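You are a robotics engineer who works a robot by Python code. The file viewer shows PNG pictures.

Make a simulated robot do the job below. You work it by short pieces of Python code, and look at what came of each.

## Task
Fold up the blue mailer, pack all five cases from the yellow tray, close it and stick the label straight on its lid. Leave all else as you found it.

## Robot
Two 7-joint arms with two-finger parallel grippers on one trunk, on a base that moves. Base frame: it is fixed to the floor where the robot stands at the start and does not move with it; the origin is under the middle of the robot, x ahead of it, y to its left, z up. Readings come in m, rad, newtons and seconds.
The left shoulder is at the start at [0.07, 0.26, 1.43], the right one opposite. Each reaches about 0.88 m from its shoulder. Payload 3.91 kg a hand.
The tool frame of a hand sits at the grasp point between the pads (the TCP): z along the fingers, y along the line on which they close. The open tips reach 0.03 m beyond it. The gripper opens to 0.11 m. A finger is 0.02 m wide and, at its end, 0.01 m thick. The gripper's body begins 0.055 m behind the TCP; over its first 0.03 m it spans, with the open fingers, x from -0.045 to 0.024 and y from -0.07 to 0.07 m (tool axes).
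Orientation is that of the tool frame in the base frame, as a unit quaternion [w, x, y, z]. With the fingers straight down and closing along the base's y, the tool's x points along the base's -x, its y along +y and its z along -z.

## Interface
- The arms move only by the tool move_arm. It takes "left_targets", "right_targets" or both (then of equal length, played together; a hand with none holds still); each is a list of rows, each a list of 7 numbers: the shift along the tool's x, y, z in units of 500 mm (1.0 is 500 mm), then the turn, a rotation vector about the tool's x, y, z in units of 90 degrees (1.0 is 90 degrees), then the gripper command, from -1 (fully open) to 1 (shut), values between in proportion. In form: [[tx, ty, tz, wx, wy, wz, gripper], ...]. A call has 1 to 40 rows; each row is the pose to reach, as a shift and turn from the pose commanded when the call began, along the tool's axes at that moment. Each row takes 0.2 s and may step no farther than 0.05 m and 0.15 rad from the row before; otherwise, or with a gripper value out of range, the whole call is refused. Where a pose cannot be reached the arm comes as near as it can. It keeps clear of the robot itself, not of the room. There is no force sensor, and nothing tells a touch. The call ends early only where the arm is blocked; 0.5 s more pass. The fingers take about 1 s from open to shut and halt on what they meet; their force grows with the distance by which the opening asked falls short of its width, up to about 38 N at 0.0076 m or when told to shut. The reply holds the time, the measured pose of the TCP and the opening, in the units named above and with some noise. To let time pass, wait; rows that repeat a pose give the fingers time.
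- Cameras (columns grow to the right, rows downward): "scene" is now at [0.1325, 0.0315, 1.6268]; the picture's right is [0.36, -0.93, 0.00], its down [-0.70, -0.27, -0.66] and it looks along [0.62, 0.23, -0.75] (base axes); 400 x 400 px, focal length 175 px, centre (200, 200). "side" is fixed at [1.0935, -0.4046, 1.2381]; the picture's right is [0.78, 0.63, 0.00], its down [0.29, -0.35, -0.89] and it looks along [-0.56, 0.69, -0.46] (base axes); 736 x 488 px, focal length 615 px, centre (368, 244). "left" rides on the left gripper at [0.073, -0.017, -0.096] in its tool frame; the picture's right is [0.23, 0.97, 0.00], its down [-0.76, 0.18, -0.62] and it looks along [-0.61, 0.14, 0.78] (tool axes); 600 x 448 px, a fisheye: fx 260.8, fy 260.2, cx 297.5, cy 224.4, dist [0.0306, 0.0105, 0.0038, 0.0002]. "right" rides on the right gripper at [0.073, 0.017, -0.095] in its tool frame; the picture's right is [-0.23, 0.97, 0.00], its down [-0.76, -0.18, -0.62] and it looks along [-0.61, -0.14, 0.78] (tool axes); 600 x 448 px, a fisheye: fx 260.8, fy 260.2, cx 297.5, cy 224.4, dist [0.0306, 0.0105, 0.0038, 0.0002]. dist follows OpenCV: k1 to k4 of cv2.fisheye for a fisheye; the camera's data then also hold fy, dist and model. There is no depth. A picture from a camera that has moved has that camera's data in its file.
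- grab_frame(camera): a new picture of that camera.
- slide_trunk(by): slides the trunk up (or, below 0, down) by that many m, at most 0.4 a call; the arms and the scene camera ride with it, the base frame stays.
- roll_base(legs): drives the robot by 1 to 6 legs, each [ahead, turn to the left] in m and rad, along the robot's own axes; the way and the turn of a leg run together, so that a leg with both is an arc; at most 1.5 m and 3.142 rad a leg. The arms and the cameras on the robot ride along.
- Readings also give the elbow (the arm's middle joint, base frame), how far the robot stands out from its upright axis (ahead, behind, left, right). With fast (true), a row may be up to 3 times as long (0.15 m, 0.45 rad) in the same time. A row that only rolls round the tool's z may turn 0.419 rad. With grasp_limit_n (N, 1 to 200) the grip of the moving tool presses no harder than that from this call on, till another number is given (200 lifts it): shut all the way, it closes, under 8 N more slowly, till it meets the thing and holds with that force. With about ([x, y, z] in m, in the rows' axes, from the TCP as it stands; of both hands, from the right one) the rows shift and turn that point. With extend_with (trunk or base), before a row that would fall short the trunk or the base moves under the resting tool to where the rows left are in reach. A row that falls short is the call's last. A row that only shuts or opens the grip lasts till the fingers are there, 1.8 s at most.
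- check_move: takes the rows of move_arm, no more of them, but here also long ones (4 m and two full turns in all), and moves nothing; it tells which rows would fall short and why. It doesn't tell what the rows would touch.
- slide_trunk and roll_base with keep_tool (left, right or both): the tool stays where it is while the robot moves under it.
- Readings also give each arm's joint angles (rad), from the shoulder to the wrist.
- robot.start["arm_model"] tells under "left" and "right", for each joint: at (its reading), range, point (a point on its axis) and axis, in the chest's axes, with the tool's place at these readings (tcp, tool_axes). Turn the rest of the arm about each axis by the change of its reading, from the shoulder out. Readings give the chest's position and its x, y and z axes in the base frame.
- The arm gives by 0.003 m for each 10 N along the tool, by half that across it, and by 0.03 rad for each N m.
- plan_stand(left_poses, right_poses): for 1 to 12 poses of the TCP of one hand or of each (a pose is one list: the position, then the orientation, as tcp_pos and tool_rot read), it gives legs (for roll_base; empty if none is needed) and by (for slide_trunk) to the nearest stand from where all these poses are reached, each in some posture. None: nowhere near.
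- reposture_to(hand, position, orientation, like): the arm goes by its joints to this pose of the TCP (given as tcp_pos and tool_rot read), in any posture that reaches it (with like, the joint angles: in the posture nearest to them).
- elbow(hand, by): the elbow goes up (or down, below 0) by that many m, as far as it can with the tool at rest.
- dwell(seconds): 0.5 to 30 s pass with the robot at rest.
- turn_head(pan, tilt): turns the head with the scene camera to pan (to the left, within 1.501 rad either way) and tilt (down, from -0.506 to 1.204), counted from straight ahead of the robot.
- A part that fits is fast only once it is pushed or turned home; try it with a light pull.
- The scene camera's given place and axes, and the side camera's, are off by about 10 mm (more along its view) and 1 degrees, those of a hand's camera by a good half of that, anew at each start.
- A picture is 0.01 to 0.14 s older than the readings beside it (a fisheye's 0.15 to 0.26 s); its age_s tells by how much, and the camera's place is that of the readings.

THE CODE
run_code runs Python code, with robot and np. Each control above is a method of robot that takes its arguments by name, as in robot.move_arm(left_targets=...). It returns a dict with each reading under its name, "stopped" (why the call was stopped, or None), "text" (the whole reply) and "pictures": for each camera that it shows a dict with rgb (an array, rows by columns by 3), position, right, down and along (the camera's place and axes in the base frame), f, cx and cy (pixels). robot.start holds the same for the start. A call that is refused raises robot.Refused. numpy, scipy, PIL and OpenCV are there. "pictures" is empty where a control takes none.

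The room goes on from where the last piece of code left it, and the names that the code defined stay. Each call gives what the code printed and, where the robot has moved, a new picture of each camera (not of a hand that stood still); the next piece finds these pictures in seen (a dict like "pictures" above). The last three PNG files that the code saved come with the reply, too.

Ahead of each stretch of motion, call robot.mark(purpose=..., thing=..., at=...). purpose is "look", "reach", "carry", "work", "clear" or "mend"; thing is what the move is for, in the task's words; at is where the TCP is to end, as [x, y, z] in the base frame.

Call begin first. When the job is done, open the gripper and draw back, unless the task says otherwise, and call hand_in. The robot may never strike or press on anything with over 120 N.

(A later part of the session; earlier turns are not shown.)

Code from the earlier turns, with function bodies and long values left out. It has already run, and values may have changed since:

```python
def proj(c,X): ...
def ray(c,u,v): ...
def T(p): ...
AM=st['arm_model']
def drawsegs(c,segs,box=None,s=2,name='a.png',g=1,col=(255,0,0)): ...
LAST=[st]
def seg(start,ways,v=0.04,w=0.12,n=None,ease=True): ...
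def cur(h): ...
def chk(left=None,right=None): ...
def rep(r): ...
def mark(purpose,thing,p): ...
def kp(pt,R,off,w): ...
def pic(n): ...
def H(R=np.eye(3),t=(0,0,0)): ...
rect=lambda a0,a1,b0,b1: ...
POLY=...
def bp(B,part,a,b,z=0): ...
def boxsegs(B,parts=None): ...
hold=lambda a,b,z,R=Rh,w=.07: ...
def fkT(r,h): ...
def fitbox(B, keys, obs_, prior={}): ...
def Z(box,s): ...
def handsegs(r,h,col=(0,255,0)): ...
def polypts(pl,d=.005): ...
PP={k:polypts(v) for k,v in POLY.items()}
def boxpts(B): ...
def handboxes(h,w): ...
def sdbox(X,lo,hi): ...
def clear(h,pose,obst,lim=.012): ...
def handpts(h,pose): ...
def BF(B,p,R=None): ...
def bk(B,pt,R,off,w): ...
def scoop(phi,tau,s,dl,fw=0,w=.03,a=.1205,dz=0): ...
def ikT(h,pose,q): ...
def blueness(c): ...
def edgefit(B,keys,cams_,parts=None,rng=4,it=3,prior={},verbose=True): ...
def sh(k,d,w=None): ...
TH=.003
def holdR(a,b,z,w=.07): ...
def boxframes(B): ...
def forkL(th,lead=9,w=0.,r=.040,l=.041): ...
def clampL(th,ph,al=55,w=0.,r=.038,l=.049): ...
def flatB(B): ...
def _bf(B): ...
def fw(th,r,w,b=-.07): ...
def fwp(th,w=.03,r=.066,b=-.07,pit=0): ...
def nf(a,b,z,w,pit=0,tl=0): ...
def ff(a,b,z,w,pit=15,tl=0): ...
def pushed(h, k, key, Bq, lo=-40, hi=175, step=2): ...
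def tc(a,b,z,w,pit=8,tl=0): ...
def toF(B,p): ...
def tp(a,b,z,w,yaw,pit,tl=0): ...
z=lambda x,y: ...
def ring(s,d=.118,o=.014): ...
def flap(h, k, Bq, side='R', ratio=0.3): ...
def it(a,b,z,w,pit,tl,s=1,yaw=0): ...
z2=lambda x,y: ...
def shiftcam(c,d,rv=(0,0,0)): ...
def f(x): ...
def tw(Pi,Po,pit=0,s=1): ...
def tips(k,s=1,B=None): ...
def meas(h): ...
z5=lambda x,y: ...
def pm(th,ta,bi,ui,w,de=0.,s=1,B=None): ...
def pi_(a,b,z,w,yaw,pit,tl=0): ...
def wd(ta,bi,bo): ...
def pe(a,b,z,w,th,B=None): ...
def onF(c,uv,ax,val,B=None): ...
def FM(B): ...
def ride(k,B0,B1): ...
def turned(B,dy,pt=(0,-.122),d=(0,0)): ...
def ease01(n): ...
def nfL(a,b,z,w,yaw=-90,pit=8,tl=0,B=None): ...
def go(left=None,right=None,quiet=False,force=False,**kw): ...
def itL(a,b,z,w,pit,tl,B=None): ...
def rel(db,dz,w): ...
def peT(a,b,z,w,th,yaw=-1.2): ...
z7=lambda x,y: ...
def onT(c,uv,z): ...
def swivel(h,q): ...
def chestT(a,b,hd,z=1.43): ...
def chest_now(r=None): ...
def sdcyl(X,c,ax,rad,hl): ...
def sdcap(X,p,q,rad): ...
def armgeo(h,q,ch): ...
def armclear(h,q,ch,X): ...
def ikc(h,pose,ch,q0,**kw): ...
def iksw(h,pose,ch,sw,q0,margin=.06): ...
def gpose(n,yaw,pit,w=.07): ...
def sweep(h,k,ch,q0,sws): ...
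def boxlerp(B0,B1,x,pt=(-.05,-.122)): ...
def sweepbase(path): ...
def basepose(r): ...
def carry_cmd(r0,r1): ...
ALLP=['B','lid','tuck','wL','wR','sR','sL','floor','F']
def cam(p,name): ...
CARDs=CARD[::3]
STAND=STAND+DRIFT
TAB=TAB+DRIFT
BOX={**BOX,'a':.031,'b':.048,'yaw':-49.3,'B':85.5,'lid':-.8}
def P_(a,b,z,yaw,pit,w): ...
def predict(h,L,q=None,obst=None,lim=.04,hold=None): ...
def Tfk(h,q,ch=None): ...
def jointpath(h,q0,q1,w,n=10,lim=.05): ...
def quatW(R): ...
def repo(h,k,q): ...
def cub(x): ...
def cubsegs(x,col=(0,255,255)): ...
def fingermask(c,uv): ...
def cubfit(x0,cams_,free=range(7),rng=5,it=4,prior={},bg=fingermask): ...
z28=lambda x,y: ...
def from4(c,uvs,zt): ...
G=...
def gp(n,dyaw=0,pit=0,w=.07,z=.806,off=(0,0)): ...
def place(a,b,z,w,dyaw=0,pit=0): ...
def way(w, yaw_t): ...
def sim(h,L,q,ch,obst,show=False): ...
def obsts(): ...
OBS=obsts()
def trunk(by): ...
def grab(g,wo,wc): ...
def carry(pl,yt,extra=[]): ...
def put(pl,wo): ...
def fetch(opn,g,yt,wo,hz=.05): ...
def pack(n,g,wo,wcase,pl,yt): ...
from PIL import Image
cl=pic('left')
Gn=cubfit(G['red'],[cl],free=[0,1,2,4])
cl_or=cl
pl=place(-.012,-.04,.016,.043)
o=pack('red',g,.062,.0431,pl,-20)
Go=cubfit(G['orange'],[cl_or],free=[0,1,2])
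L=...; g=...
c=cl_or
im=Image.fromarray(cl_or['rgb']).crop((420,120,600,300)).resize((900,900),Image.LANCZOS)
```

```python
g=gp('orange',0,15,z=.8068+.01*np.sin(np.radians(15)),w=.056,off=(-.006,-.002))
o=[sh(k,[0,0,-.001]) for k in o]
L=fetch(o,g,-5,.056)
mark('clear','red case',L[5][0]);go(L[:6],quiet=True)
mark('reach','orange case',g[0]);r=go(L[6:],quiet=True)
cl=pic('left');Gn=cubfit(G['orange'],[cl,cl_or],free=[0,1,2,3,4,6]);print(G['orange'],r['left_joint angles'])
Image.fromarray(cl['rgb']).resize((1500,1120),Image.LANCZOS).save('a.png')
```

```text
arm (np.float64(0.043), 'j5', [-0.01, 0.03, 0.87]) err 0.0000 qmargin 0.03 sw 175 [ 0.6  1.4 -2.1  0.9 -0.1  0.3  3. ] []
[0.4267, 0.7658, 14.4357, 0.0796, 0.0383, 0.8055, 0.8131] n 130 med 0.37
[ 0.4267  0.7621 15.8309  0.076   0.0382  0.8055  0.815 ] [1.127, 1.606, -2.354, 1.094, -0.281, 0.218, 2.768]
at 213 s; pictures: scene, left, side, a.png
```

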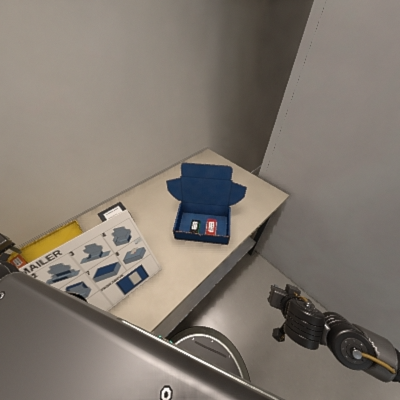

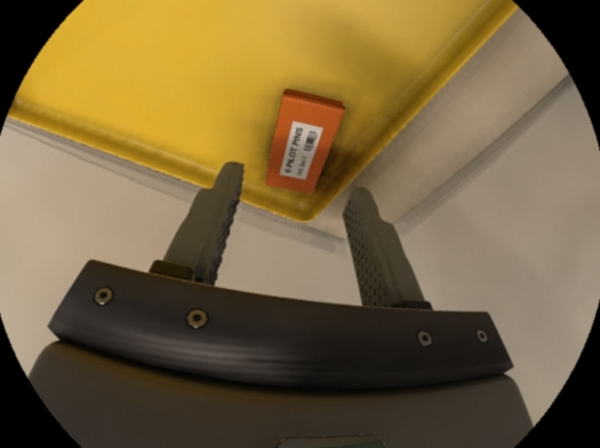

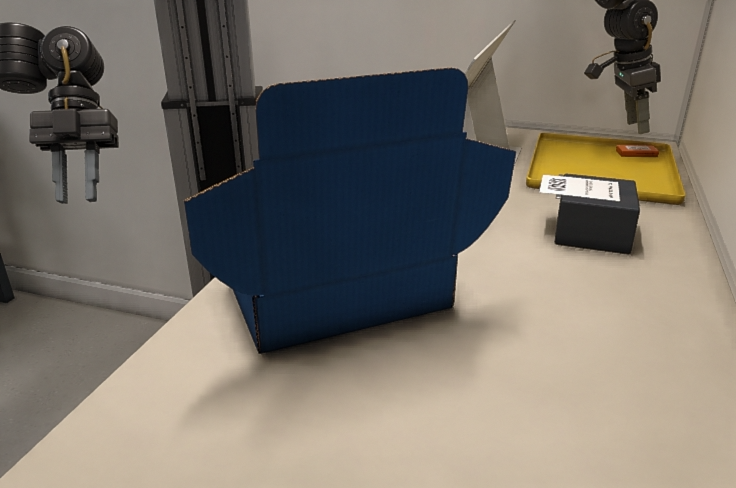

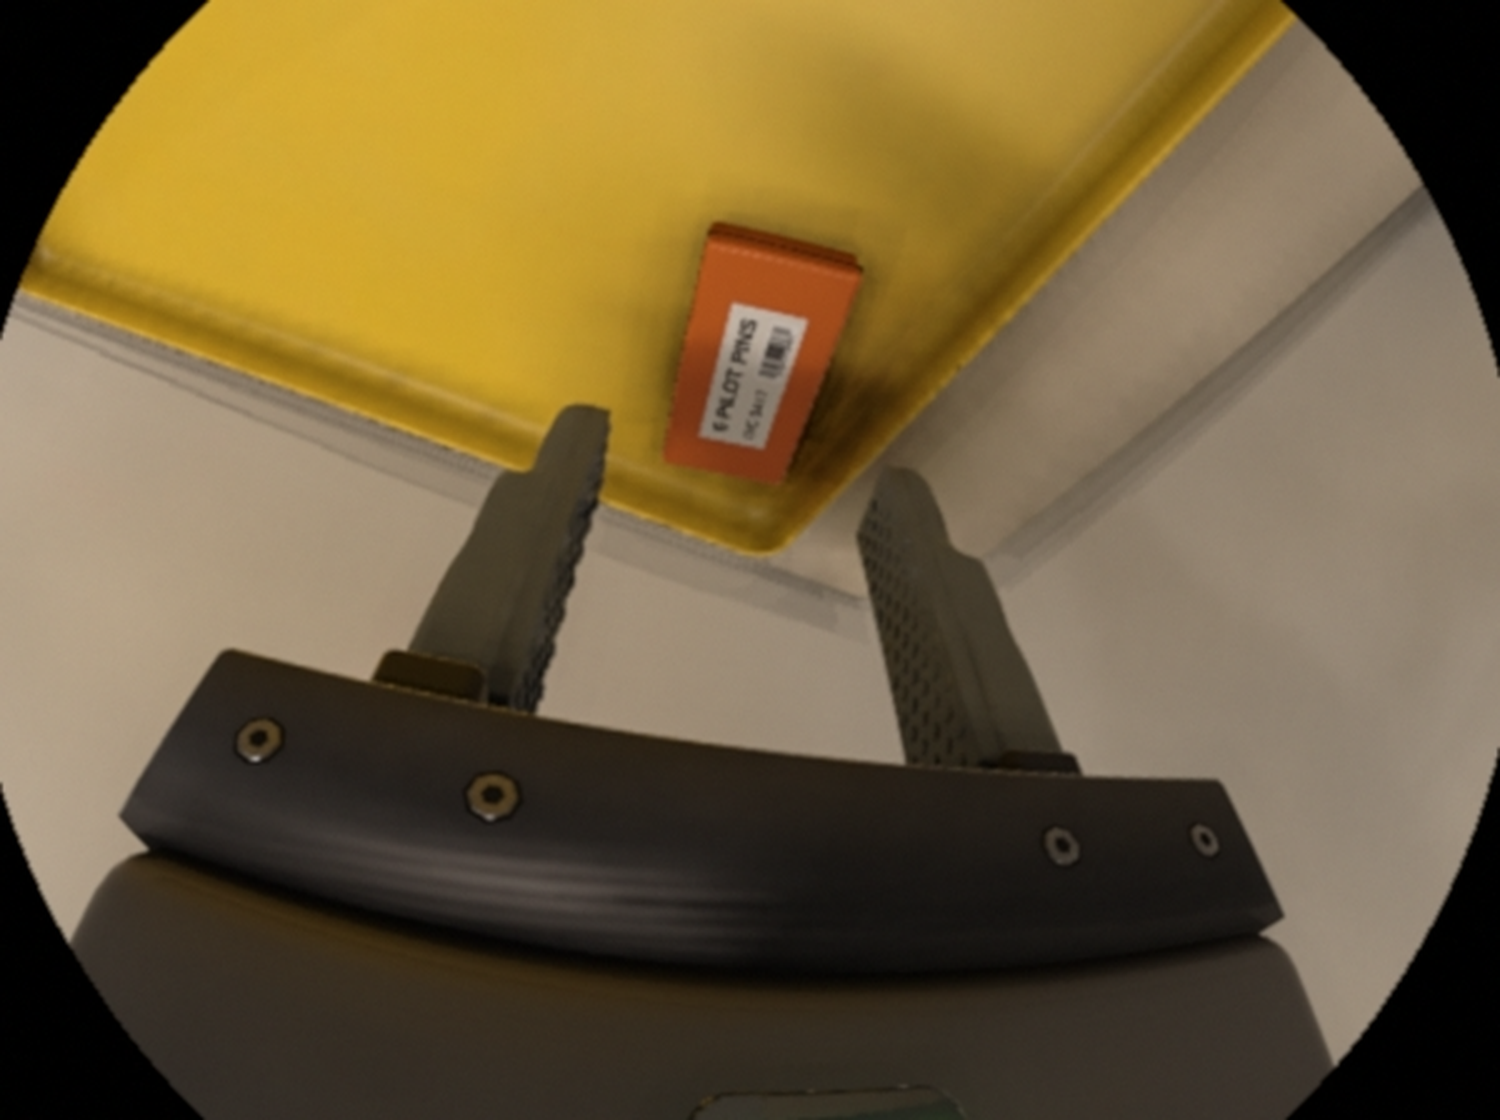

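```python
def tri(obs):
    A=np.zeros((3,3));b=np.zeros(3)
    for c,uv in obs:
        d=ray(c,uv);d=np.array(d[-1] if isinstance(d,tuple) else d).ravel();d/=np.linalg.norm(d);M=np.eye(3)-np.outer(d,d);A+=M;b+=M@np.array(c['position'] if 'position' in c else c['p'])
    p=np.linalg.solve(A,b);return T(p),[np.round(proj(c,p[None])[0]-uv,1) for c,uv in obs]
print(cl.keys())
f=lambda x,y:np.array([420+x/5-.4,120+y/5-.4]);h=lambda x,y:np.array([x/2.5-.3,y/2.5-.3])
for nm,u1,u2 in[('near right top',f(282,322),h(708,238)),('near left top',f(447,318),h(863,270)),('far right top',f(173,657),h(663,460)),('far left top',f(321,639),h(782,486)),('near right bot',f(252,289),h(716,224)),('near left bot',f(407,287),h(853,254))]:
    p,e=tri([(cl_or,u1),(cl,u2)]);print(nm,np.round(p,4),e)
Gn=cubfit([.4267,.7635,15,.078,.0383,.804,.816],[cl,cl_or],free=range(7))
for z in(.818,.822,.826):
    print(z,'outer',[np.round(onT(cl,h(*u),z)[:2],4).tolist() for u in[(1100,225),(960,370),(830,505)]],[np.round(onT(cl_or,f(*u),z)[:2],4).tolist() for u in[(700,135),(520,450),(330,715)]])
```

```text
dict_keys(['position', 'right', 'down', 'along', 'f', 'cx', 'cy', 'fy', 'dist', 'model', 'age_s', 'rgb'])
Traceback (most recent call last):
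  File "code132", line 9, in <module>
    p,e=tri([(cl_or,u1),(cl,u2)]);print(nm,np.round(p,4),e)
        ~~~^^^^^^^^^^^^^^^^^^^^^^
  File "code132", line 4, in tri
    d=ray(c,uv);d=np.array(d[-1] if isinstance(d,tuple) else d).ravel();d/=np.linalg.norm(d);M=np.eye(3)-np.outer(d,d);A+=M;b+=M@np.array(c['position'] if 'position' in c else c['p'])
TypeError: ray() missing 1 required positional argument: 'v'
at 213 s; pictures: none, as the robot has not moved
```

```python
def tri(obs):
    A=np.zeros((3,3));b=np.zeros(3)
    for c,uv in obs:
        d=ray(c,*uv);d=np.array(d[-1] if isinstance(d,tuple) else d,float).ravel();d/=np.linalg.norm(d);M=np.eye(3)-np.outer(d,d);A+=M;b+=M@np.array(c['position'])
    p=np.linalg.solve(A,b);return T(p),[np.round(proj(c,p[None])[0]-uv,1) for c,uv in obs]
fz=lambda x,y:np.array([420+x/5-.4,120+y/5-.4]);hz=lambda x,y:np.array([x/2.5-.3,y/2.5-.3])
for nm,u1,u2 in[('near right top',fz(282,322),hz(708,238)),('near left top',fz(447,318),hz(863,270)),('far right top',fz(173,657),hz(663,460)),('far left top',fz(321,639),hz(782,486)),('near right bot',fz(252,289),hz(716,224)),('near left bot',fz(407,287),hz(853,254))]:
    p,e=tri([(cl_or,u1),(cl,u2)]);print(nm,np.round(p,4),e)
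Gn=cubfit([.4267,.7635,15,.078,.0383,.804,.816],[cl,cl_or],free=range(7))
for z in(.818,.822,.826):
    print(z,'outer',[np.round(onT(cl,hz(*u),z)[:2],4).tolist() for u in[(1100,225),(960,370),(830,505)]],[np.round(onT(cl_or,fz(*u),z)[:2],4).tolist() for u in[(700,135),(520,450),(330,715)]])
```

```text
near right top [0.3968 0.738  0.8106] [array([ 0.1, -0.9]), array([-0.5,  1.2])]
near left top [0.3858 0.7749 0.8106] [array([ 0.3, -1.6]), array([-1. ,  2.1])]
far right top [0.47   0.7585 0.8128] [array([-0. , -0.7]), array([-0.2,  0.9])]
far left top [0.4613 0.797  0.8118] [array([-0. , -0.3]), array([-0.1,  0.4])]
near right bot [0.3972 0.7394 0.7987] [array([ 0. , -0.4]), array([-0.2,  0.6])]
near left bot [0.3867 0.774  0.7995] [array([ 0.1, -0.8]), array([-0.5,  1.1])]
[0.4278, 0.7663, 14.8611, 0.0773, 0.0383, 0.8001, 0.813] n 142 med 0.34
0.818 outer [[0.3387, 0.8103], [0.3913, 0.8105], [0.4547, 0.8113]] [[0.3363, 0.8051], [0.4048, 0.808], [0.4773, 0.8092]]
0.822 outer [[0.3384, 0.8077], [0.3895, 0.8079], [0.4511, 0.8086]] [[0.3363, 0.7993], [0.4031, 0.8021], [0.4737, 0.8032]]
0.826 outer [[0.3381, 0.8051], [0.3876, 0.8053], [0.4475, 0.806]] [[0.3363, 0.7934], [0.4014, 0.7961], [0.4702, 0.7973]]
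at 213 s; pictures: none, as the robot has not moved
```

```python
G['orange']=np.array([.427,.7648,14.8,.078,.0383,.803,.815])
g=gp('orange',0,15,z=.8062+.01*np.sin(np.radians(15)),w=.050,off=(-.012,-.002))
pl=place(-.012-.012,-.04,.0325,.0383,0,15)
def way(w,yaw_t,pit=0):
    f=lambda t:yaw_t+(-49-yaw_t)*t
    return [P_(.335,.47,.945,f(.3),pit,w),P_(.30,.28,.95,f(.55),pit,w),P_(.19,.18,.96,f(.8),pit,w)]
mark('reach','orange case',g[0])
r=go(seg(cur('left'),[sh(g,[0,0,.025]),g],v=.018),quiet=True);m=meas('left');print('down off',np.round((m[0]-g[0])*1000,1),m[2])
assert m[0][2]-g[0][2]<.004
r=go([(g[0],g[1],.0323)]*2,quiet=True);print(r['left_gripper_width'])
assert abs(r['left_gripper_width']-.0383)<.003
w=.0323;top=(np.r_[pl[0][:2]+[.004,.012],.94],pl[1],w)
L=seg(cur('left'),[sh(cur('left'),[0,-.003,.04]),sh(cur('left'),[-.02,-.07,.085])]+way(w,-5,12)+[top],v=.049,w=.13)
sim('left',L+seg(top,[(pl[0],pl[1],w)],v=.03),np.array(LAST[0]['left_joint angles']),chest_now(),OBS)
mark('carry','orange case',pl[0]);r=go(L,quiet=True);print(r['left_gripper_width']);assert abs(r['left_gripper_width']-.0383)<.003
o=put(pl,.056)
```

```text
down off [-1.5  0.9  1.4] 0.0507
0.0373
arm (np.float64(0.06), 'j6', [0.21, 0.19, 0.96]) err 0.0000 qmargin 0.05 sw 107 [ 1.2  0.3 -1.7  1.3 -1.1 -0.5  2.8] ['card:cam 17', 'card:cam 19']
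0.0373
put off [-1.1  2.1  1.7]
at 221 s; pictures: scene, left, side
```

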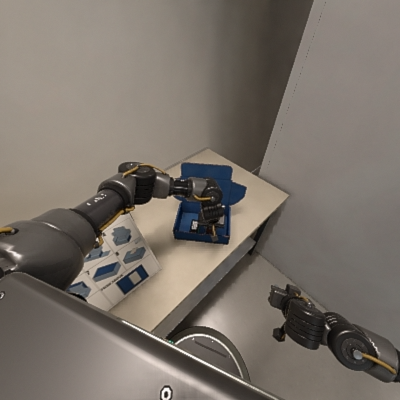

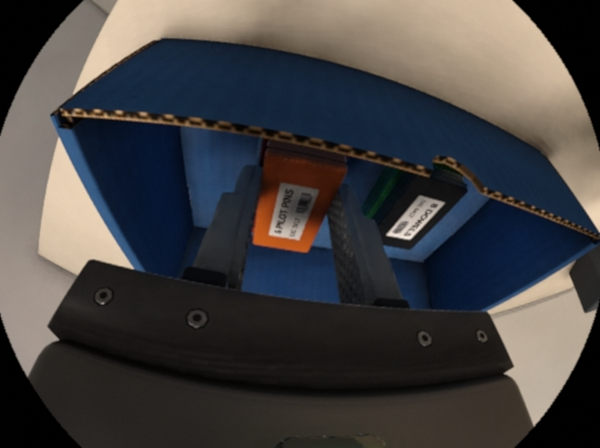

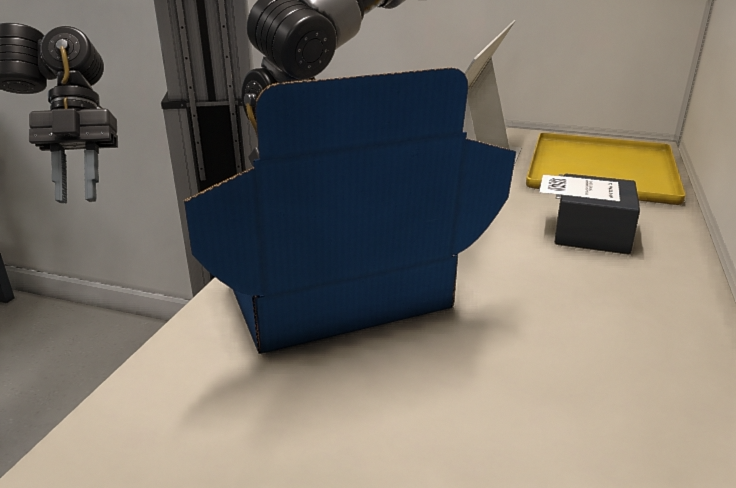

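```python
print({k:np.round(np.array(v),4).tolist() for k,v in POLY.items()});print(PP);print(ALLP)
```

```text
{'floor': [[-0.0815, -0.1255], [0.0815, -0.1255], [0.0815, 0.1255], [-0.0815, 0.1255]], 'F': [[-0.0775, -0.1235], [0.0, -0.1235], [0.0, 0.1235], [-0.0775, 0.1235]], 'B': [[0.0, -0.1235], [0.0785, -0.1235], [0.0785, 0.1235], [0.0, 0.1235]], 'lid': [[0.0, -0.114], [0.158, -0.114], [0.158, 0.114], [0.0, 0.114]], 'tuck': [[0.0, -0.11], [0.05, -0.11], [0.065, -0.104], [0.071, -0.089], [0.071, 0.089], [0.065, 0.104], [0.05, 0.11], [0.0, 0.11]], 'wL': [[0.002, 0.0], [0.008, 0.02], [0.02, 0.036], [0.045, 0.056], [0.07, 0.069], [0.128, 0.069], [0.151, 0.0]], 'eFL': [[-0.003, 0.0], [-0.003, 0.074], [-0.007, 0.0775], [-0.06, 0.0775], [-0.073, 0.053], [-0.0765, 0.0]], 'eBL': [[0.003, 0.0], [0.003, 0.074], [0.007, 0.0775], [0.06, 0.0775], [0.073, 0.053], [0.0765, 0.0]], 'sL': [[-0.083, 0.0], [0.083, 0.0], [0.083, 0.0785], [-0.083, 0.0785]], 'iL': [[-0.0785, 0.0], [0.0785, 0.0], [0.075, 0.076], [-0.075, 0.076]], 'wR': [[0.002, 0.0], [0.008, -0.02], [0.02, -0.036], [0.045, -0.056], [0.07, -0.069], [0.128, -0.069], [0.151, 0.0]], 'eFR': [[-0.003, 0.0], [-0.003, -0.074], [-0.007, -0.0775], [-0.06, -0.0775], [-0.073, -0.053], [-0.0765, 0.0]], 'eBR': [[0.003, 0.0], [0.003, -0.074], [0.007, -0.0775], [0.06, -0.0775], [0.073, -0.053], [0.0765, 0.0]], 'sR': [[-0.083, 0.0], [0.083, 0.0], [0.083, -0.0785], [-0.083, -0.0785]], 'iR': [[-0.0785, 0.0], [0.0785, 0.0], [0.075, -0.076], [-0.075, -0.076]]}
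{'floor': array([[-0.0765, -0.1205, -0.0012,  1.    ],
       [-0.0765, -0.1155, -0.0012,  1.    ],
       [-0.0765, -0.1105, -0.0012,  1.    ],
       ...,
       [-0.0756,  0.1255, -0.0012,  1.    ],
       [-0.0785,  0.1255, -0.0012,  1.    ],
       [-0.0815,  0.1255, -0.0012,  1.    ]], shape=(1882, 4)), 'F': array([[-0.0725, -0.1185, -0.0012,  1.    ],
       [-0.0725, -0.1135, -0.0012,  1.    ],
       [-0.0725, -0.1085, -0.0012,  1.    ],
       ...,
       [-0.0715,  0.1235, -0.0012,  1.    ],
       [-0.0745,  0.1235, -0.0012,  1.    ],
       [-0.0775,  0.1235, -0.0012,  1.    ]], shape=(957, 4)), 'B': array([[ 0.005 , -0.1185, -0.0012,  1.    ],
       [ 0.005 , -0.1135, -0.0012,  1.    ],
       [ 0.005 , -0.1085, -0.0012,  1.    ],
       ...,
       [ 0.0058,  0.1235, -0.0012,  1.    ],
       [ 0.0029,  0.1235, -0.0012,  1.    ],
       [ 0.    ,  0.1235, -0.0012,  1.    ]], shape=(959, 4)), 'lid': array([[ 0.005 , -0.109 , -0.0012,  1.    ],
       [ 0.005 , -0.104 , -0.0012,  1.    ],
       [ 0.005 , -0.099 , -0.0012,  1.    ],
       ...,
       [ 0.006 ,  0.114 , -0.0012,  1.    ],
       [ 0.003 ,  0.114 , -0.0012,  1.    ],
       [ 0.    ,  0.114 , -0.0012,  1.    ]], shape=(1659, 4)), 'tuck': array([[ 0.005 , -0.105 , -0.0012,  1.    ],
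       [ 0.005 , -0.1   , -0.0012,  1.    ],
       [ 0.005 , -0.095 , -0.0012,  1.    ],
       ...,
       [ 0.0059,  0.11  , -0.0012,  1.    ],
       [ 0.0029,  0.11  , -0.0012,  1.    ],
       [ 0.    ,  0.11  , -0.0012,  1.    ]], shape=(794, 4)), 'wL': array([[ 0.007 ,  0.005 , -0.0012,  1.    ],
       [ 0.007 ,  0.01  , -0.0012,  1.    ],
       [ 0.007 ,  0.015 , -0.0012,  1.    ],
       ...,
       [ 0.1492,  0.0055, -0.0012,  1.    ],
       [ 0.1501,  0.0028, -0.0012,  1.    ],
       [ 0.151 ,  0.    , -0.0012,  1.    ]], shape=(435, 4)), 'eFL': array([[-0.0715,  0.005 , -0.0012,  1.    ],
       [-0.0715,  0.01  , -0.0012,  1.    ],
       [-0.0715,  0.015 , -0.0012,  1.    ],
       ...,
       [-0.0761,  0.0059, -0.0012,  1.    ],
       [-0.0763,  0.0029, -0.0012,  1.    ],
       [-0.0765,  0.    , -0.0012,  1.    ]], shape=(307, 4)), 'eBL': array([[ 0.008 ,  0.005 , -0.0012,  1.    ],
       [ 0.008 ,  0.01  , -0.0012,  1.    ],
       [ 0.008 ,  0.015 , -0.0012,  1.    ],
       ...,
       [ 0.0761,  0.0059, -0.0012,  1.    ],
       [ 0.0763,  0.0029, -0.0012,  1.    ],
       [ 0.0765,  0.    , -0.0012,  1.    ]], shape=(305, 4)), 'sL': array([[-0.078 ,  0.005 , -0.0012,  1.    ],
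       [-0.078 ,  0.01  , -0.0012,  1.    ],
       [-0.078 ,  0.015 , -0.0012,  1.    ],
       ...,
       [-0.0771,  0.0785, -0.0012,  1.    ],
       [-0.08  ,  0.0785, -0.0012,  1.    ],
       [-0.083 ,  0.0785, -0.0012,  1.    ]], shape=(665, 4)), 'iL': array([[-0.0735,  0.005 , -0.0012,  1.    ],
       [-0.0735,  0.01  , -0.0012,  1.    ],
       [-0.0735,  0.015 , -0.0012,  1.    ],
       ...,
       [-0.0691,  0.076 , -0.0012,  1.    ],
       [-0.0721,  0.076 , -0.0012,  1.    ],
       [-0.075 ,  0.076 , -0.0012,  1.    ]], shape=(618, 4)), 'wR': array([[ 0.007 , -0.014 , -0.0012,  1.    ],
       [ 0.007 , -0.009 , -0.0012,  1.    ],
       [ 0.007 , -0.004 , -0.0012,  1.    ],
       ...,
       [ 0.1492, -0.0055, -0.0012,  1.    ],
       [ 0.1501, -0.0028, -0.0012,  1.    ],
       [ 0.151 ,  0.    , -0.0012,  1.    ]], shape=(438, 4)), 'eFR': array([[-0.0715, -0.0525, -0.0012,  1.    ],
       [-0.0715, -0.0475, -0.0012,  1.    ],
       [-0.0715, -0.0425, -0.0012,  1.    ],
       ...,
       [-0.0761, -0.0059, -0.0012,  1.    ],
       [-0.0763, -0.0029, -0.0012,  1.    ],
       [-0.0765,  0.    , -0.0012,  1.    ]], shape=(308, 4)), 'eBR': array([[ 0.008 , -0.0725, -0.0012,  1.    ],
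       [ 0.008 , -0.0675, -0.0012,  1.    ],
       [ 0.008 , -0.0625, -0.0012,  1.    ],
       ...,
       [ 0.0761, -0.0059, -0.0012,  1.    ],
       [ 0.0763, -0.0029, -0.0012,  1.    ],
       [ 0.0765,  0.    , -0.0012,  1.    ]], shape=(306, 4)), 'sR': array([[-0.078 , -0.0735, -0.0012,  1.    ],
       [-0.078 , -0.0685, -0.0012,  1.    ],
       [-0.078 , -0.0635, -0.0012,  1.    ],
       ...,
       [-0.0771, -0.0785, -0.0012,  1.    ],
       [-0.08  , -0.0785, -0.0012,  1.    ],
       [-0.083 , -0.0785, -0.0012,  1.    ]], shape=(665, 4)), 'iR': array([[-0.0735, -0.071 , -0.0012,  1.    ],
       [-0.0735, -0.066 , -0.0012,  1.    ],
       [-0.0735, -0.061 , -0.0012,  1.    ],
       ...,
       [-0.0691, -0.076 , -0.0012,  1.    ],
       [-0.0721, -0.076 , -0.0012,  1.    ],
       [-0.075 , -0.076 , -0.0012,  1.    ]], shape=(619, 4))}
['B', 'lid', 'tuck', 'wL', 'wR', 'sR', 'sL', 'floor', 'F']
at 221 s; pictures: none, as the robot has not moved
```

```python
print(TH)
cs=pic('side');cc=pic('scene');cl=pic('left');cr=pic('right')
B1=edgefit(BOX,['a','b','yaw','lid','tuck','wL','wR'],[cs],parts=ALLP,rng=5,prior={'tuck':3,'wL':3,'wR':3})
B2=edgefit(BOX,['a','b','yaw','F'],[cl],parts=ALLP,rng=8,prior={'F':2})
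drawsegs(cs,boxsegs(B1,['lid','tuck','wL','wR','B','sR']),box=(170,50,540,370),s=3.5,name='a.png',g=1.5)
drawsegs(cl,boxsegs(BOX,['F','sL','sR','iL','iR','floor']),s=2.2,name='b.png',g=1.5)
drawsegs(cr,boxsegs(BOX,['lid','tuck','wL','wR','F','sR']),s=2.2,name='c.png',g=1.2)
```

```text
0.003
{'a': 0.0308, 'b': 0.047, 'yaw': -49.8224, 'lid': -1.1918, 'tuck': 0.2648, 'wL': 0.8954, 'wR': 1.5931} n 264 med 0.33
{'a': 0.0289, 'b': 0.049, 'yaw': -49.1392, 'F': 88.1467} n 164 med 0.62
at 221 s; pictures: a.png, b.png, c.png
```

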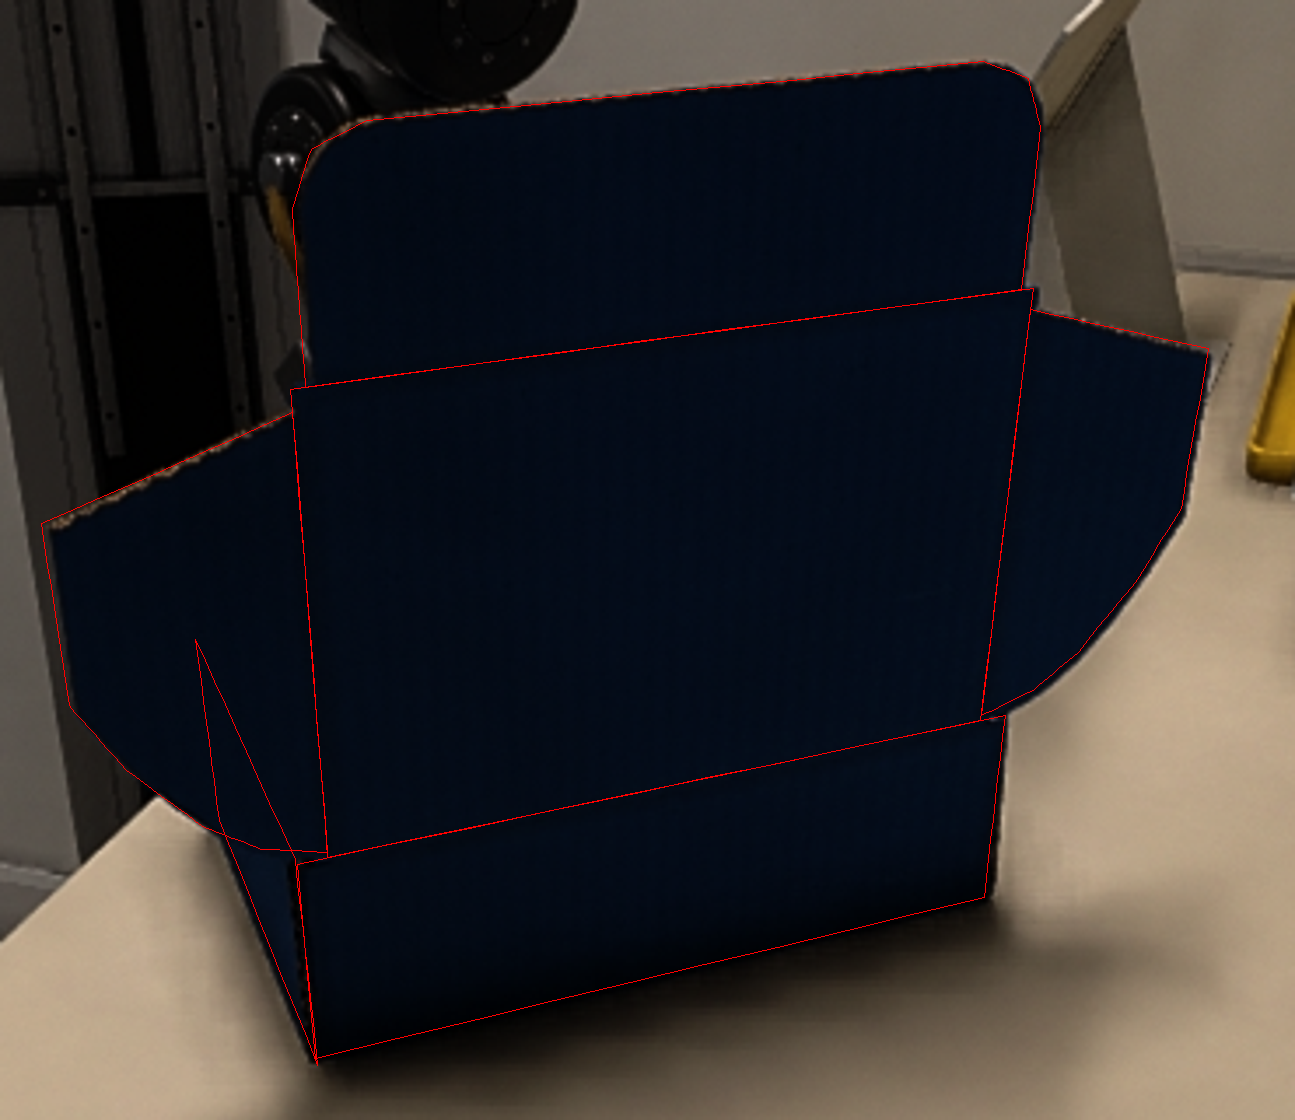

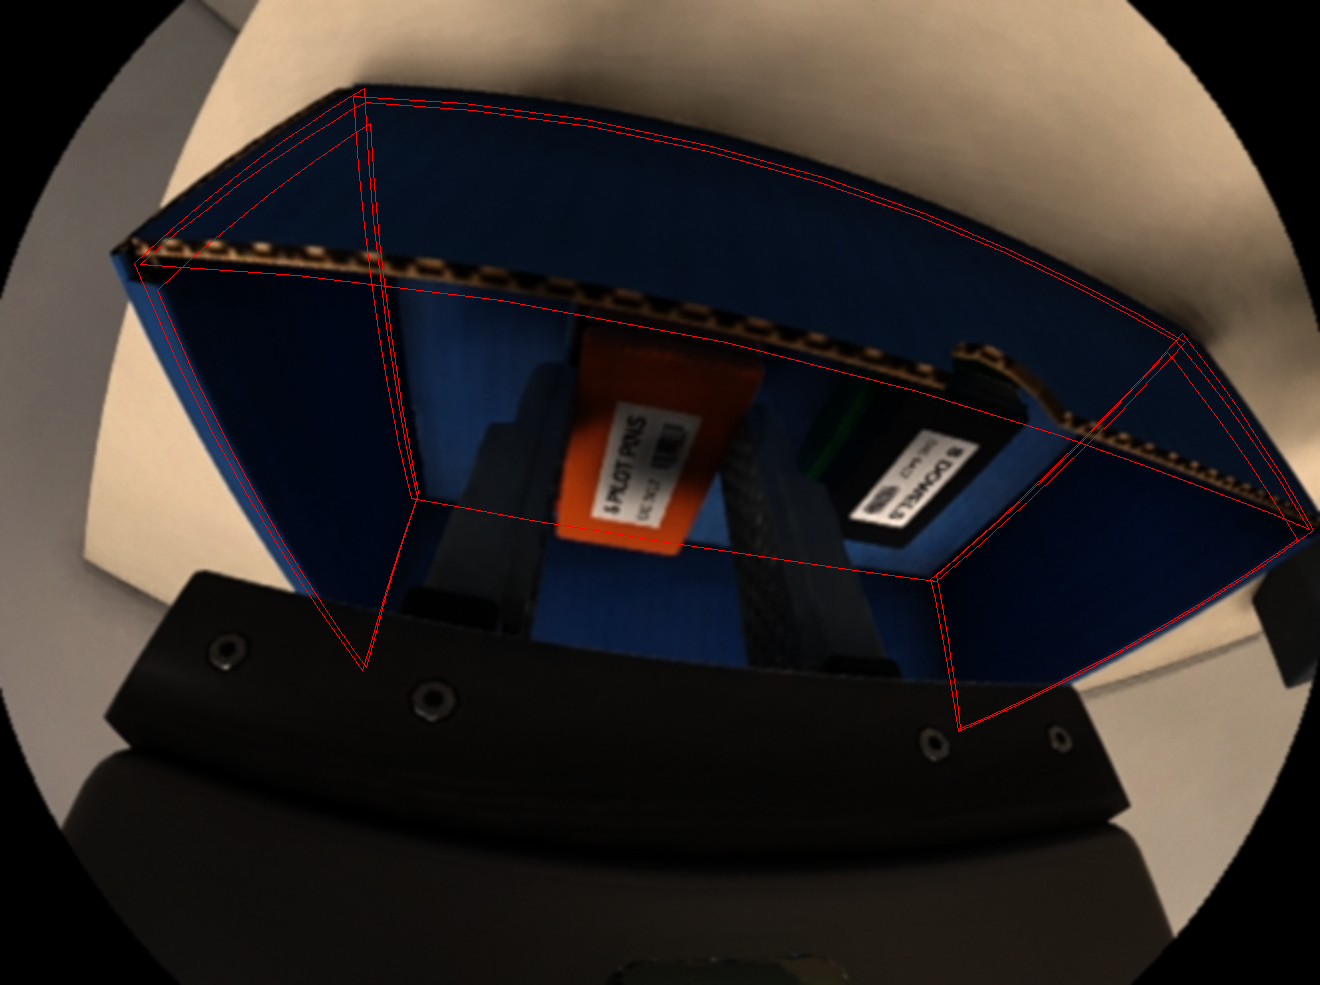

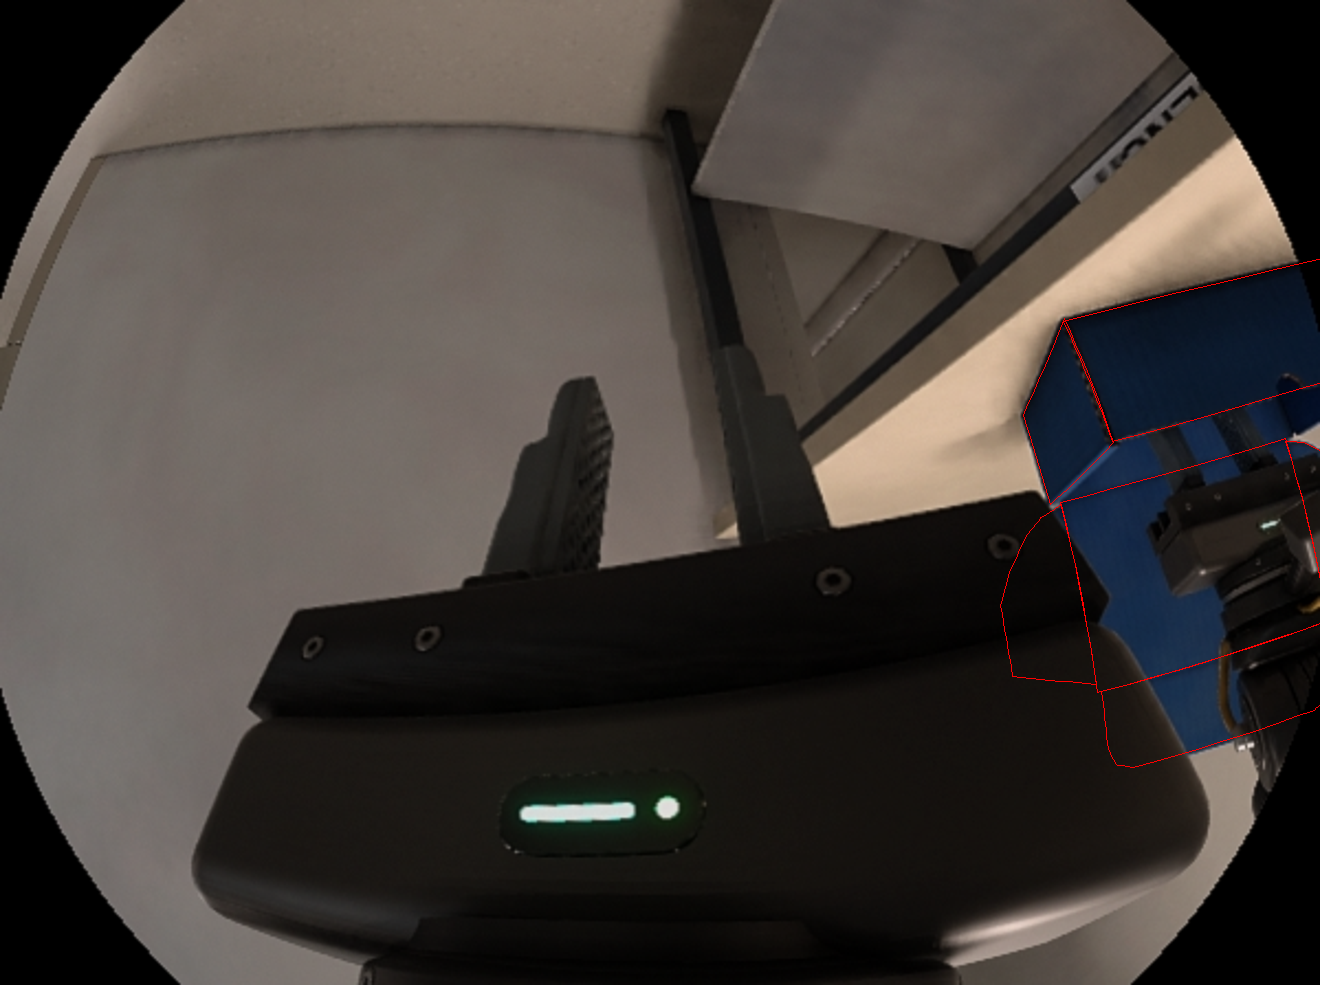

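```python
BOX.update(a=.030,b=.048,yaw=-49.5,lid=-1.0,wL=1,wR=1.5)
def wg(B,h,w,sl=35,s0=.108,n0=.048,back=0,flip=False):
    s=1 if h=='left' else -1;M=boxframes(B)['wL' if s>0 else 'wR'];c,sn=np.cos(np.radians(sl)),np.sin(np.radians(sl))
    z=np.array([-c,-s*sn,0]);x=np.array([-sn,s*c,0])*(-1 if flip else 1);R=M[:3,:3]@np.c_[x,np.cross(z,x),z]
    return kp((M@[s0,s*n0,-.0015,1])[:3],R,[0,0,.03+back],w)
def Bx(**k): b=dict(BOX);b.update(k);return b
states=[Bx(wL=w,wR=w) for w in(0,25,50,75,97)]+[Bx(wL=97,wR=97,lid=l) for l in(15,30,42,54)]
ch0=chest_now();print(ch0[0],np.degrees(np.arctan2(ch0[1][1,0],ch0[1][0,0])))
for hd in(-62.3,-52,-45):
    ch=chestT(*ch0[0][:2],hd,ch0[0][2])
    for h in('left','right'):
        o_=[]
        for B in states:
            k=wg(B,h,.003);wr=k[0]-k[1][:,2]*.19;S=armgeo(h,np.zeros(7),ch)[0][1];o_.append(round(float(np.linalg.norm(wr-S)),3))
        print(hd,h,o_)
```

```text
[-0.4181  0.4834  1.3449] -62.456786454264765
-62.3 left [0.646, 0.572, 0.509, 0.473, 0.477, 0.429, 0.422, 0.446, 0.489]
-62.3 right [0.749, 0.678, 0.625, 0.606, 0.624, 0.573, 0.556, 0.567, 0.599]
-52 left [0.686, 0.612, 0.549, 0.517, 0.522, 0.471, 0.46, 0.478, 0.517]
-52 right [0.702, 0.631, 0.578, 0.561, 0.579, 0.531, 0.518, 0.533, 0.568]
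-45 left [0.715, 0.641, 0.58, 0.548, 0.553, 0.501, 0.486, 0.501, 0.538]
-45 right [0.672, 0.6, 0.547, 0.529, 0.548, 0.502, 0.492, 0.51, 0.547]
at 221 s; pictures: none, as the robot has not moved
```

```python
OB0={'card':CARDs,'stand':STAND[::2]}
def trace(h,K,q,B=None,ch=None,sub=True,obs=None):
    ch=ch or chest_now();prev=None
    for i,k in enumerate(K):
        L=[k] if prev is None else seg(prev,[k],v=.04,w=.12,ease=False);em=0
        for kk in L: q,e=ikc(h,kk,ch,q);em=max(em,e)
        ob=dict(OB0);ob['tab']=TAB
        if B is not None and B[i] is not None: ob['box']=np.concatenate([v[::2] for n,v in boxpts(B[i]).items() if n!='floor' and n!=('wL' if h=='left' else 'wR')])
        d=armclear(h,q,ch,np.concatenate(list(ob.values())))
        print(i,np.round(k[0],3),'e %.4f'%em,'sw %.0f d %.2f'%swivel(h,q),np.round(q,2),d[1],'%.0f'%(d[0]*1000),clear(h,k,ob,.015));prev=k
    return q
states=[Bx(lid=15,wL=w,wR=w) for w in(1,25,50,75,97)]+[Bx(wL=97,wR=97,lid=l) for l in(30,42,54)]
qL=np.array(LAST[0]['left_joint angles']);qR=np.array(LAST[0]['right_joint angles'])
for flip in(False,):
    K=[cur('left'),tp(-.035,-.03,.11,.05,-10,18),tp(0,.11,.19,.04,-60,28),wg(BOX,'left',.03,back=.04,flip=flip),wg(BOX,'left',.003,flip=flip)]+[wg(B,'left',.003,flip=flip) for B in states]
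    print('L');trace('left',K,qL,[BOX]*5+states)
for flip in(False,True):
    K=[cur('right'),wg(states[0],'right',.03,back=.04,flip=flip)]+[wg(B,'right',.003,flip=flip) for B in states]
    print('R',flip);trace('right',K,qR,[BOX,states[0]]+states)
print(AM['left']['range'].round(2).tolist(),AM['right']['range'].round(2).tolist())
```

```text
L
0 [-0.02   0.046  0.865] e 0.0000 sw 108 d 0.56 [ 1.21  0.28 -1.74  1.32 -1.12 -0.52  2.78] el 89 []
1 [-0.022  0.062  0.942] e 0.0000 sw 108 d 0.50 [ 1.34  0.35 -1.73  1.6  -1.3  -0.54  2.86] el 135 []
2 [0.104 0.13  1.02 ] e 0.0000 sw 114 d 0.43 [ 1.53  0.73 -1.83  1.94 -1.23 -0.61  1.92] j6 127 []
3 [0.25  0.102 1.044] e 0.0000 sw 143 d 0.64 [ 1.59  0.65 -2.15  0.74 -0.89  1.    0.63] j5 177 []
4 [0.23  0.089 1.012] e 0.0000 sw 141 d 0.64 [ 1.52  0.63 -2.09  0.74 -0.85  0.93  0.66] j6 141 []
5 [0.206 0.117 1.01 ] e 0.0000 sw 117 d 0.57 [ 1.49  0.95 -1.9   1.35 -0.64  0.41  0.72] j6 118 []
6 [0.185 0.133 1.005] e 0.0000 sw 110 d 0.51 [ 1.38  1.09 -1.8   1.67 -0.48 -0.    1.12] j6 54 []
7 [0.157 0.138 1.001] e 0.0000 sw 108 d 0.45 [ 1.29  1.1  -1.77  1.9  -0.39 -0.47  1.52] j6 29 ['card:cam 9']
8 [0.13  0.132 0.998] e 0.0000 sw 105 d 0.42 [ 1.26  0.97 -1.73  2.01 -0.58 -0.93  2.09] j6 55 []
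9 [0.11  0.117 0.998] e 0.0034 sw 94 d 0.43 [ 1.08  0.71 -1.35  1.92 -1.44 -1.17  2.97] el 72 []
10 [0.092 0.138 0.971] e 0.0005 sw 111 d 0.42 [ 1.2   0.69 -1.86  1.99 -0.96 -1.53  2.97] el 81 []
11 [0.081 0.15  0.945] e 0.0001 sw 137 d 0.45 [ 1.37  0.45 -2.51  1.93 -0.35 -1.75  2.97] j5 68 []
12 [0.074 0.158 0.916] e 0.0192 sw 136 d 0.49 [ 1.23  0.35 -2.54  1.76 -0.27 -1.95  2.97] j5 49 []
R False
0 [-0.386  0.067  0.905] e 0.0000 sw -65 d 0.36 [ 0.53  0.68 -1.45  2.23 -0.05 -1.55  1.52] j6 337 []
1 [-0.088 -0.125  1.042] e 0.0531 sw 39 d 0.61 [ 1.03 -0.37  0.08  0.82  1.26 -1.92 -2.79] j5 147 []
2 [-0.066 -0.115  1.01 ] e 0.0801 sw 35 d 0.60 [ 0.97 -0.37 -0.05  0.86  1.44 -1.97 -2.9 ] j5 126 []
3 [-0.078 -0.092  1.005] e 0.0768 sw 24 d 0.56 [ 0.79 -0.37 -0.2   1.2   1.44 -1.9  -2.4 ] j5 134 []
4 [-0.079 -0.064  1.001] e 0.0753 sw 14 d 0.57 [ 0.51 -0.37 -0.04  1.39 -0.49 -1.28 -0.32] j6 145 []
5 [-0.068 -0.038  0.998] e 0.0000 sw -5 d 0.55 [ 0.49 -0.22 -0.61  1.47  0.17 -1.21 -0.01] j6 146 []
6 [-0.05  -0.02   0.998] e 0.0000 sw -20 d 0.57 [ 0.65 -0.23 -1.02  1.31  0.73 -1.28  0.24] j6 140 []
7 [-0.068  0.001  0.971] e 0.0000 sw -25 d 0.56 [ 0.56 -0.14 -1.24  1.36  0.92 -0.98  0.29] j6 140 []
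8 [-0.079  0.013  0.945] e 0.0000 sw -26 d 0.57 [ 0.49 -0.11 -1.36  1.28  1.01 -0.68  0.39] j5 124 []
9 [-0.086  0.021  0.916] e 0.0000 sw -24 d 0.60 [ 0.44 -0.15 -1.43  1.03  1.08 -0.36  0.56] j6 76 []
R True
0 [-0.386  0.067  0.905] e 0.0000 sw -65 d 0.36 [ 0.53  0.68 -1.45  2.23 -0.05 -1.55  1.52] j6 337 []
1 [-0.088 -0.125  1.042] e 0.0531 sw 39 d 0.61 [ 1.03 -0.37  0.08  0.82  1.26 -1.92  0.35] j5 147 []
2 [-0.066 -0.115  1.01 ] e 0.0800 sw 35 d 0.60 [ 0.97 -0.37 -0.05  0.86  1.44 -1.97  0.24] j5 126 []
3 [-0.078 -0.092  1.005] e 0.0767 sw 24 d 0.56 [ 0.79 -0.37 -0.2   1.2   1.44 -1.9   0.74] j5 134 []
4 [-0.079 -0.064  1.001] e 0.0753 sw 14 d 0.57 [ 0.51 -0.37 -0.04  1.39 -0.49 -1.28  2.82] j6 145 []
5 [-0.068 -0.038  0.998] e 0.0000 sw -0 d 0.55 [ 0.46 -0.27 -0.57  1.47  0.28 -1.2   2.97] j6 144 []
6 [-0.05  -0.02   0.998] e 0.0000 sw -1 d 0.57 [ 0.56 -0.37 -0.84  1.26  0.95 -1.13  2.97] j6 130 []
7 [-0.068  0.001  0.971] e 0.0000 sw 7 d 0.56 [ 0.31 -0.34 -0.8   1.38  0.84 -0.71  2.97] j6 130 []
8 [-0.079  0.013  0.945] e 0.0000 sw 19 d 0.57 [ 0.14 -0.37 -0.66  1.35  0.63 -0.3   2.97] j6 130 []
9 [-0.086  0.021  0.916] e 0.0110 sw 26 d 0.59 [ 0.05 -0.37 -0.52  1.25  0.41  0.08  2.97] j6 107 []
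[[-1.15, 2.97], [-0.4, 2.57], [-2.57, 2.57], [0.03, 2.51], [-1.47, 1.47], [-2.01, 2.01], [-3.0, 3.0]] [[-1.15, 2.97], [-0.4, 2.57], [-2.57, 2.57], [0.03, 2.51], [-1.47, 1.47], [-2.01, 2.01], [-3.0, 3.0]]
at 221 s; pictures: none, as the robot has not moved
```

```python
def scan(h,K,ch,sws,q0s,obs=None):
    X=np.concatenate(list((obs or OB0).values())+[TAB]);rg=AM[h]['range']
    for sw in sws:
        row=[];q=None
        for k in K:
            best=None
            for q0 in ([q] if q is not None else [])+q0s:
                qq,e=iksw(h,k,ch,sw,np.array(q0),margin=.03)
                e+=abs(swivel(h,qq)[0]-sw)*1e-4*(abs(swivel(h,qq)[0]-sw)>8)
                if best is None or e<best[1]: best=(qq,e)
                if e<5e-4: break
            q,e=best
            if e<1e-3:
                mg=np.minimum(q-rg[:,0],rg[:,1]-q);row.append('%4.1f,%4.1f,%4.1f m%.1f'%(q[4],q[5],q[6],mg.min())+('!' if armclear(h,q,ch,X)[0]<.02 else ' '))
            else: row.append('      ---           ');q=None
        print('%4d'%sw,'|'.join(row))
st=[Bx(lid=15,wL=w,wR=w) for w in(1,50,97)]+[Bx(wL=97,wR=97,lid=54)]
q0R=[[1,.5,-1,1.2,0,-1,0],[1.3,.8,-1.8,1,.5,-.5,2],[.8,.3,-.5,1.2,0,-1.5,-2]]
q0L=[[1.3,.8,-1.8,1.5,-.5,0,1],[.8,.3,-.8,1.5,0,-1,2],[.8,.3,-.5,1.5,0,-1,-2]]
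import time;t0=time.time()
for flip in(False,):
    print('R',flip);scan('right',[wg(B,'right',.003,flip=flip) for B in st],chest_now(),[-130,-110,-90,-70,-50,-30],q0R)
    print('L',flip);scan('left',[wg(B,'left',.003,flip=flip) for B in st],chest_now(),[130,110,90,70,50,30,10],q0L)
print(time.time()-t0)
```

```text
R False
-130       ---           |-0.2,-0.3, 2.0 m0.3 |-0.9,-0.7, 3.0 m0.0 |      ---           
-110 -0.8,-1.1,-1.0 m0.0 |-0.5,-0.4, 1.7 m0.6 |-1.0,-0.9, 2.7 m0.2 |      ---           
 -90 -0.8,-1.1,-1.0 m0.1 |-0.7,-0.5, 1.4 m0.6 |-1.0,-1.1, 2.5 m0.3 | 1.2,-1.2, 1.3 m0.1 
 -70 -0.8,-1.1,-1.0 m0.1 |-0.8,-0.6, 1.2 m0.6 |-0.8,-1.2, 2.1 m0.3 | 1.3,-1.0, 1.1 m0.2 
 -50 -0.8,-1.2,-1.0 m0.2 |-0.9,-0.8, 0.9 m0.5 |-0.4,-1.3, 1.4 m0.3 | 1.2,-0.7, 0.8 m0.2 
 -30 -0.8,-1.3,-1.0 m0.2 |-0.9,-1.0, 0.6 m0.4 | 0.5,-1.3, 0.6 m0.2 | 1.1,-0.4, 0.6 m0.3 
L False
 130 -0.3, 0.5, 0.9 m0.2 |-0.0,-0.4, 1.7 m0.0 |      ---           |      ---           
 110 -0.8, 0.4, 0.6 m0.7 |-0.4,-0.5, 1.5 m0.6 |      ---           |      ---           
  90 -1.2, 0.1, 0.4 m0.3 |-0.7,-0.5, 1.4 m0.6 |      ---           |      ---           
  70 -1.4,-0.1, 0.2 m0.0 |-1.0,-0.6, 1.2 m0.5!|      ---           |      ---           
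  50       ---           |-1.2,-0.7, 1.1 m0.2!| 1.4,-1.5,-0.0 m0.0!| 1.4,-0.4, 0.4 m0.1!
  30       ---           |-1.4,-0.8, 1.0 m0.0!|-1.4,-1.5, 1.9 m0.0!| 1.0,-0.3, 0.3 m0.4 
  10       ---           |      ---           |      ---           | 0.7,-0.1, 0.2 m0.5 
12.985841274261475
at 221 s; pictures: none, as the robot has not moved
```

```python
def track(h,K,q,ch,obs=None):
    X=np.concatenate(list((obs or OB0).values())+[TAB[::3]]);rg=AM[h]['range'];em=0;mg=9;dq=0;cl_=9;Q=[]
    for i in range(1,len(K)):
        for kk in seg(K[i-1],[K[i]],v=.04,w=.12,ease=False):
            q1,e=ikc(h,kk,ch,q);dq=max(dq,np.abs(q1-q).max());q=q1;em=max(em,e);mg=min(mg,np.minimum(q-rg[:,0],rg[:,1]-q).min())
        cl_=min(cl_,armclear(h,q,ch,X)[0]);Q.append(q)
    return 'e%.3f mg%.2f dq%.2f cl%.0f'%(em,mg,dq,cl_*1000),Q
def startq(h,k,ch,sw,q0s):
    r=[iksw(h,k,ch,sw,np.array(q0),margin=.05) for q0 in q0s];return min(r,key=lambda t:t[1]+1e-5*abs(swivel(h,t[0])[0]-sw))
states=[Bx(lid=15,wL=w,wR=w) for w in(1,25,50,75,97)]+[Bx(wL=97,wR=97,lid=l) for l in(30,42,54)]
t0=time.time()
for sl in(0,12,22):
  for flip in(False,):
    K=[cur('left'),tp(-.035,-.03,.11,.05,-10,15),tp(0,.11,.19,.04,-60,sl),wg(BOX,'left',.03,sl,.115,back=.04,flip=flip),wg(BOX,'left',.003,sl,.115,flip=flip)]+[wg(B,'left',.003,sl,.115,flip=flip) for B in states]
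    s,Q=track('left',K,qL,chest_now());print('L',sl,flip,s,[np.round(Q[i][4:],1).tolist() for i in(3,6,8,9,11)],[round(swivel('left',Q[i])[0]) for i in(3,6,8,11)])
for sl in(15,25,35):
  for sw in(-100,-70,-40):
    K=[wg(B,'right',.003,sl) for B in states];q,e=startq('right',K[0],chest_now(),sw,q0R)
    s,Q=track('right',K,q,chest_now());print('R',sl,sw,'%.4f'%e,np.round(q,1),s,[np.round(Q[i][4:],1).tolist() for i in(1,3,4,6)],[round(swivel('right',Q[i])[0]) for i in(1,3,6)])
print(time.time()-t0)
```

```text
L 0 False e0.000 mg0.03 dq0.58 cl67 [[-1.2, 0.6, 0.6], [-1.2, -0.1, 2.0], [-1.3, -0.2, 2.8], [-1.4, -0.7, 3.0], [-0.6, -1.3, 2.8]] [163, 120, 115, 117]
L 12 False e0.005 mg0.03 dq0.57 cl58 [[-1.2, 0.7, 0.6], [-1.0, -0.3, 1.9], [-1.2, -0.5, 3.0], [-1.4, -1.0, 3.0], [-0.4, -1.6, 3.0]] [151, 114, 113, 135]
L 22 False e0.006 mg0.03 dq0.49 cl39 [[-1.1, 0.8, 0.6], [-0.8, -0.4, 1.8], [-1.4, -0.8, 3.0], [-1.4, -1.3, 3.0], [-0.3, -1.8, 3.0]] [145, 110, 99, 137]
R 15 -100 0.0000 [ 1.3 -0.3 -0.2  0.2 -0.9 -1.1 -0.6] e0.000 mg0.11 dq0.28 cl144 [[-1.0, -1.4, 0.4], [-0.4, -1.5, 1.0], [-0.3, -1.4, 1.2], [0.5, -1.3, 1.6]] [-14, -20, -85]
R 15 -70 0.0000 [ 1.2 -0.3 -0.2  0.3 -0.9 -1.2 -0.6] e0.000 mg0.10 dq0.26 cl144 [[-0.8, -1.5, 0.3], [-0.3, -1.5, 0.9], [-0.1, -1.4, 1.1], [0.7, -1.2, 1.4]] [-9, -18, -79]
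R 15 -40 0.0000 [ 1.1 -0.3 -0.1  0.4 -0.8 -1.3 -0.7] e0.000 mg0.08 dq0.23 cl144 [[-0.6, -1.5, 0.1], [-0.1, -1.6, 0.7], [0.1, -1.4, 0.9], [0.8, -1.1, 1.1]] [-4, -16, -67]
R 25 -100 0.0000 [ 1.2 -0.2 -0.   0.1 -0.9 -1.  -0.7] e0.000 mg0.14 dq0.29 cl112 [[-0.8, -1.3, 0.2], [-0.1, -1.5, 0.9], [0.2, -1.3, 1.1], [1.0, -1.2, 1.3]] [-6, -27, -85]
R 25 -70 0.0000 [ 1.2 -0.2  0.   0.2 -0.9 -1.1 -0.8] e0.000 mg0.11 dq0.24 cl111 [[-0.8, -1.4, 0.1], [-0.0, -1.5, 0.8], [0.3, -1.3, 1.0], [1.1, -1.1, 1.1]] [-3, -25, -76]
R 25 -40 0.0000 [ 1.1 -0.3  0.1  0.3 -0.8 -1.2 -0.8] e0.000 mg0.07 dq0.22 cl110 [[-0.6, -1.4, -0.0], [0.1, -1.5, 0.7], [0.4, -1.3, 0.9], [1.1, -1.0, 0.9]] [1, -24, -64]
R 35 -100 0.0000 [ 1.2 -0.2  0.2  0.1 -0.8 -1.1 -1. ] e0.000 mg0.07 dq0.34 cl75 [[-0.7, -1.2, -0.1], [0.5, -1.3, 0.5], [0.9, -1.1, 0.5], [1.2, -0.5, 0.7]] [6, -27, -38]
R 35 -70 0.0000 [ 1.2 -0.2  0.3  0.2 -0.8 -1.1 -1. ] e0.000 mg0.04 dq0.29 cl75 [[-0.6, -1.3, -0.2], [0.6, -1.3, 0.4], [0.9, -1.1, 0.5], [1.2, -0.5, 0.7]] [9, -25, -33]
R 35 -40 0.0000 [ 1.1 -0.2  0.3  0.3 -0.8 -1.2 -1. ] e0.000 mg0.03 dq0.26 cl75 [[-0.6, -1.3, -0.2], [0.6, -1.3, 0.4], [0.9, -1.1, 0.4], [1.1, -0.5, 0.6]] [10, -24, -32]
7.705942392349243
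at 221 s; pictures: none, as the robot has not moved
```

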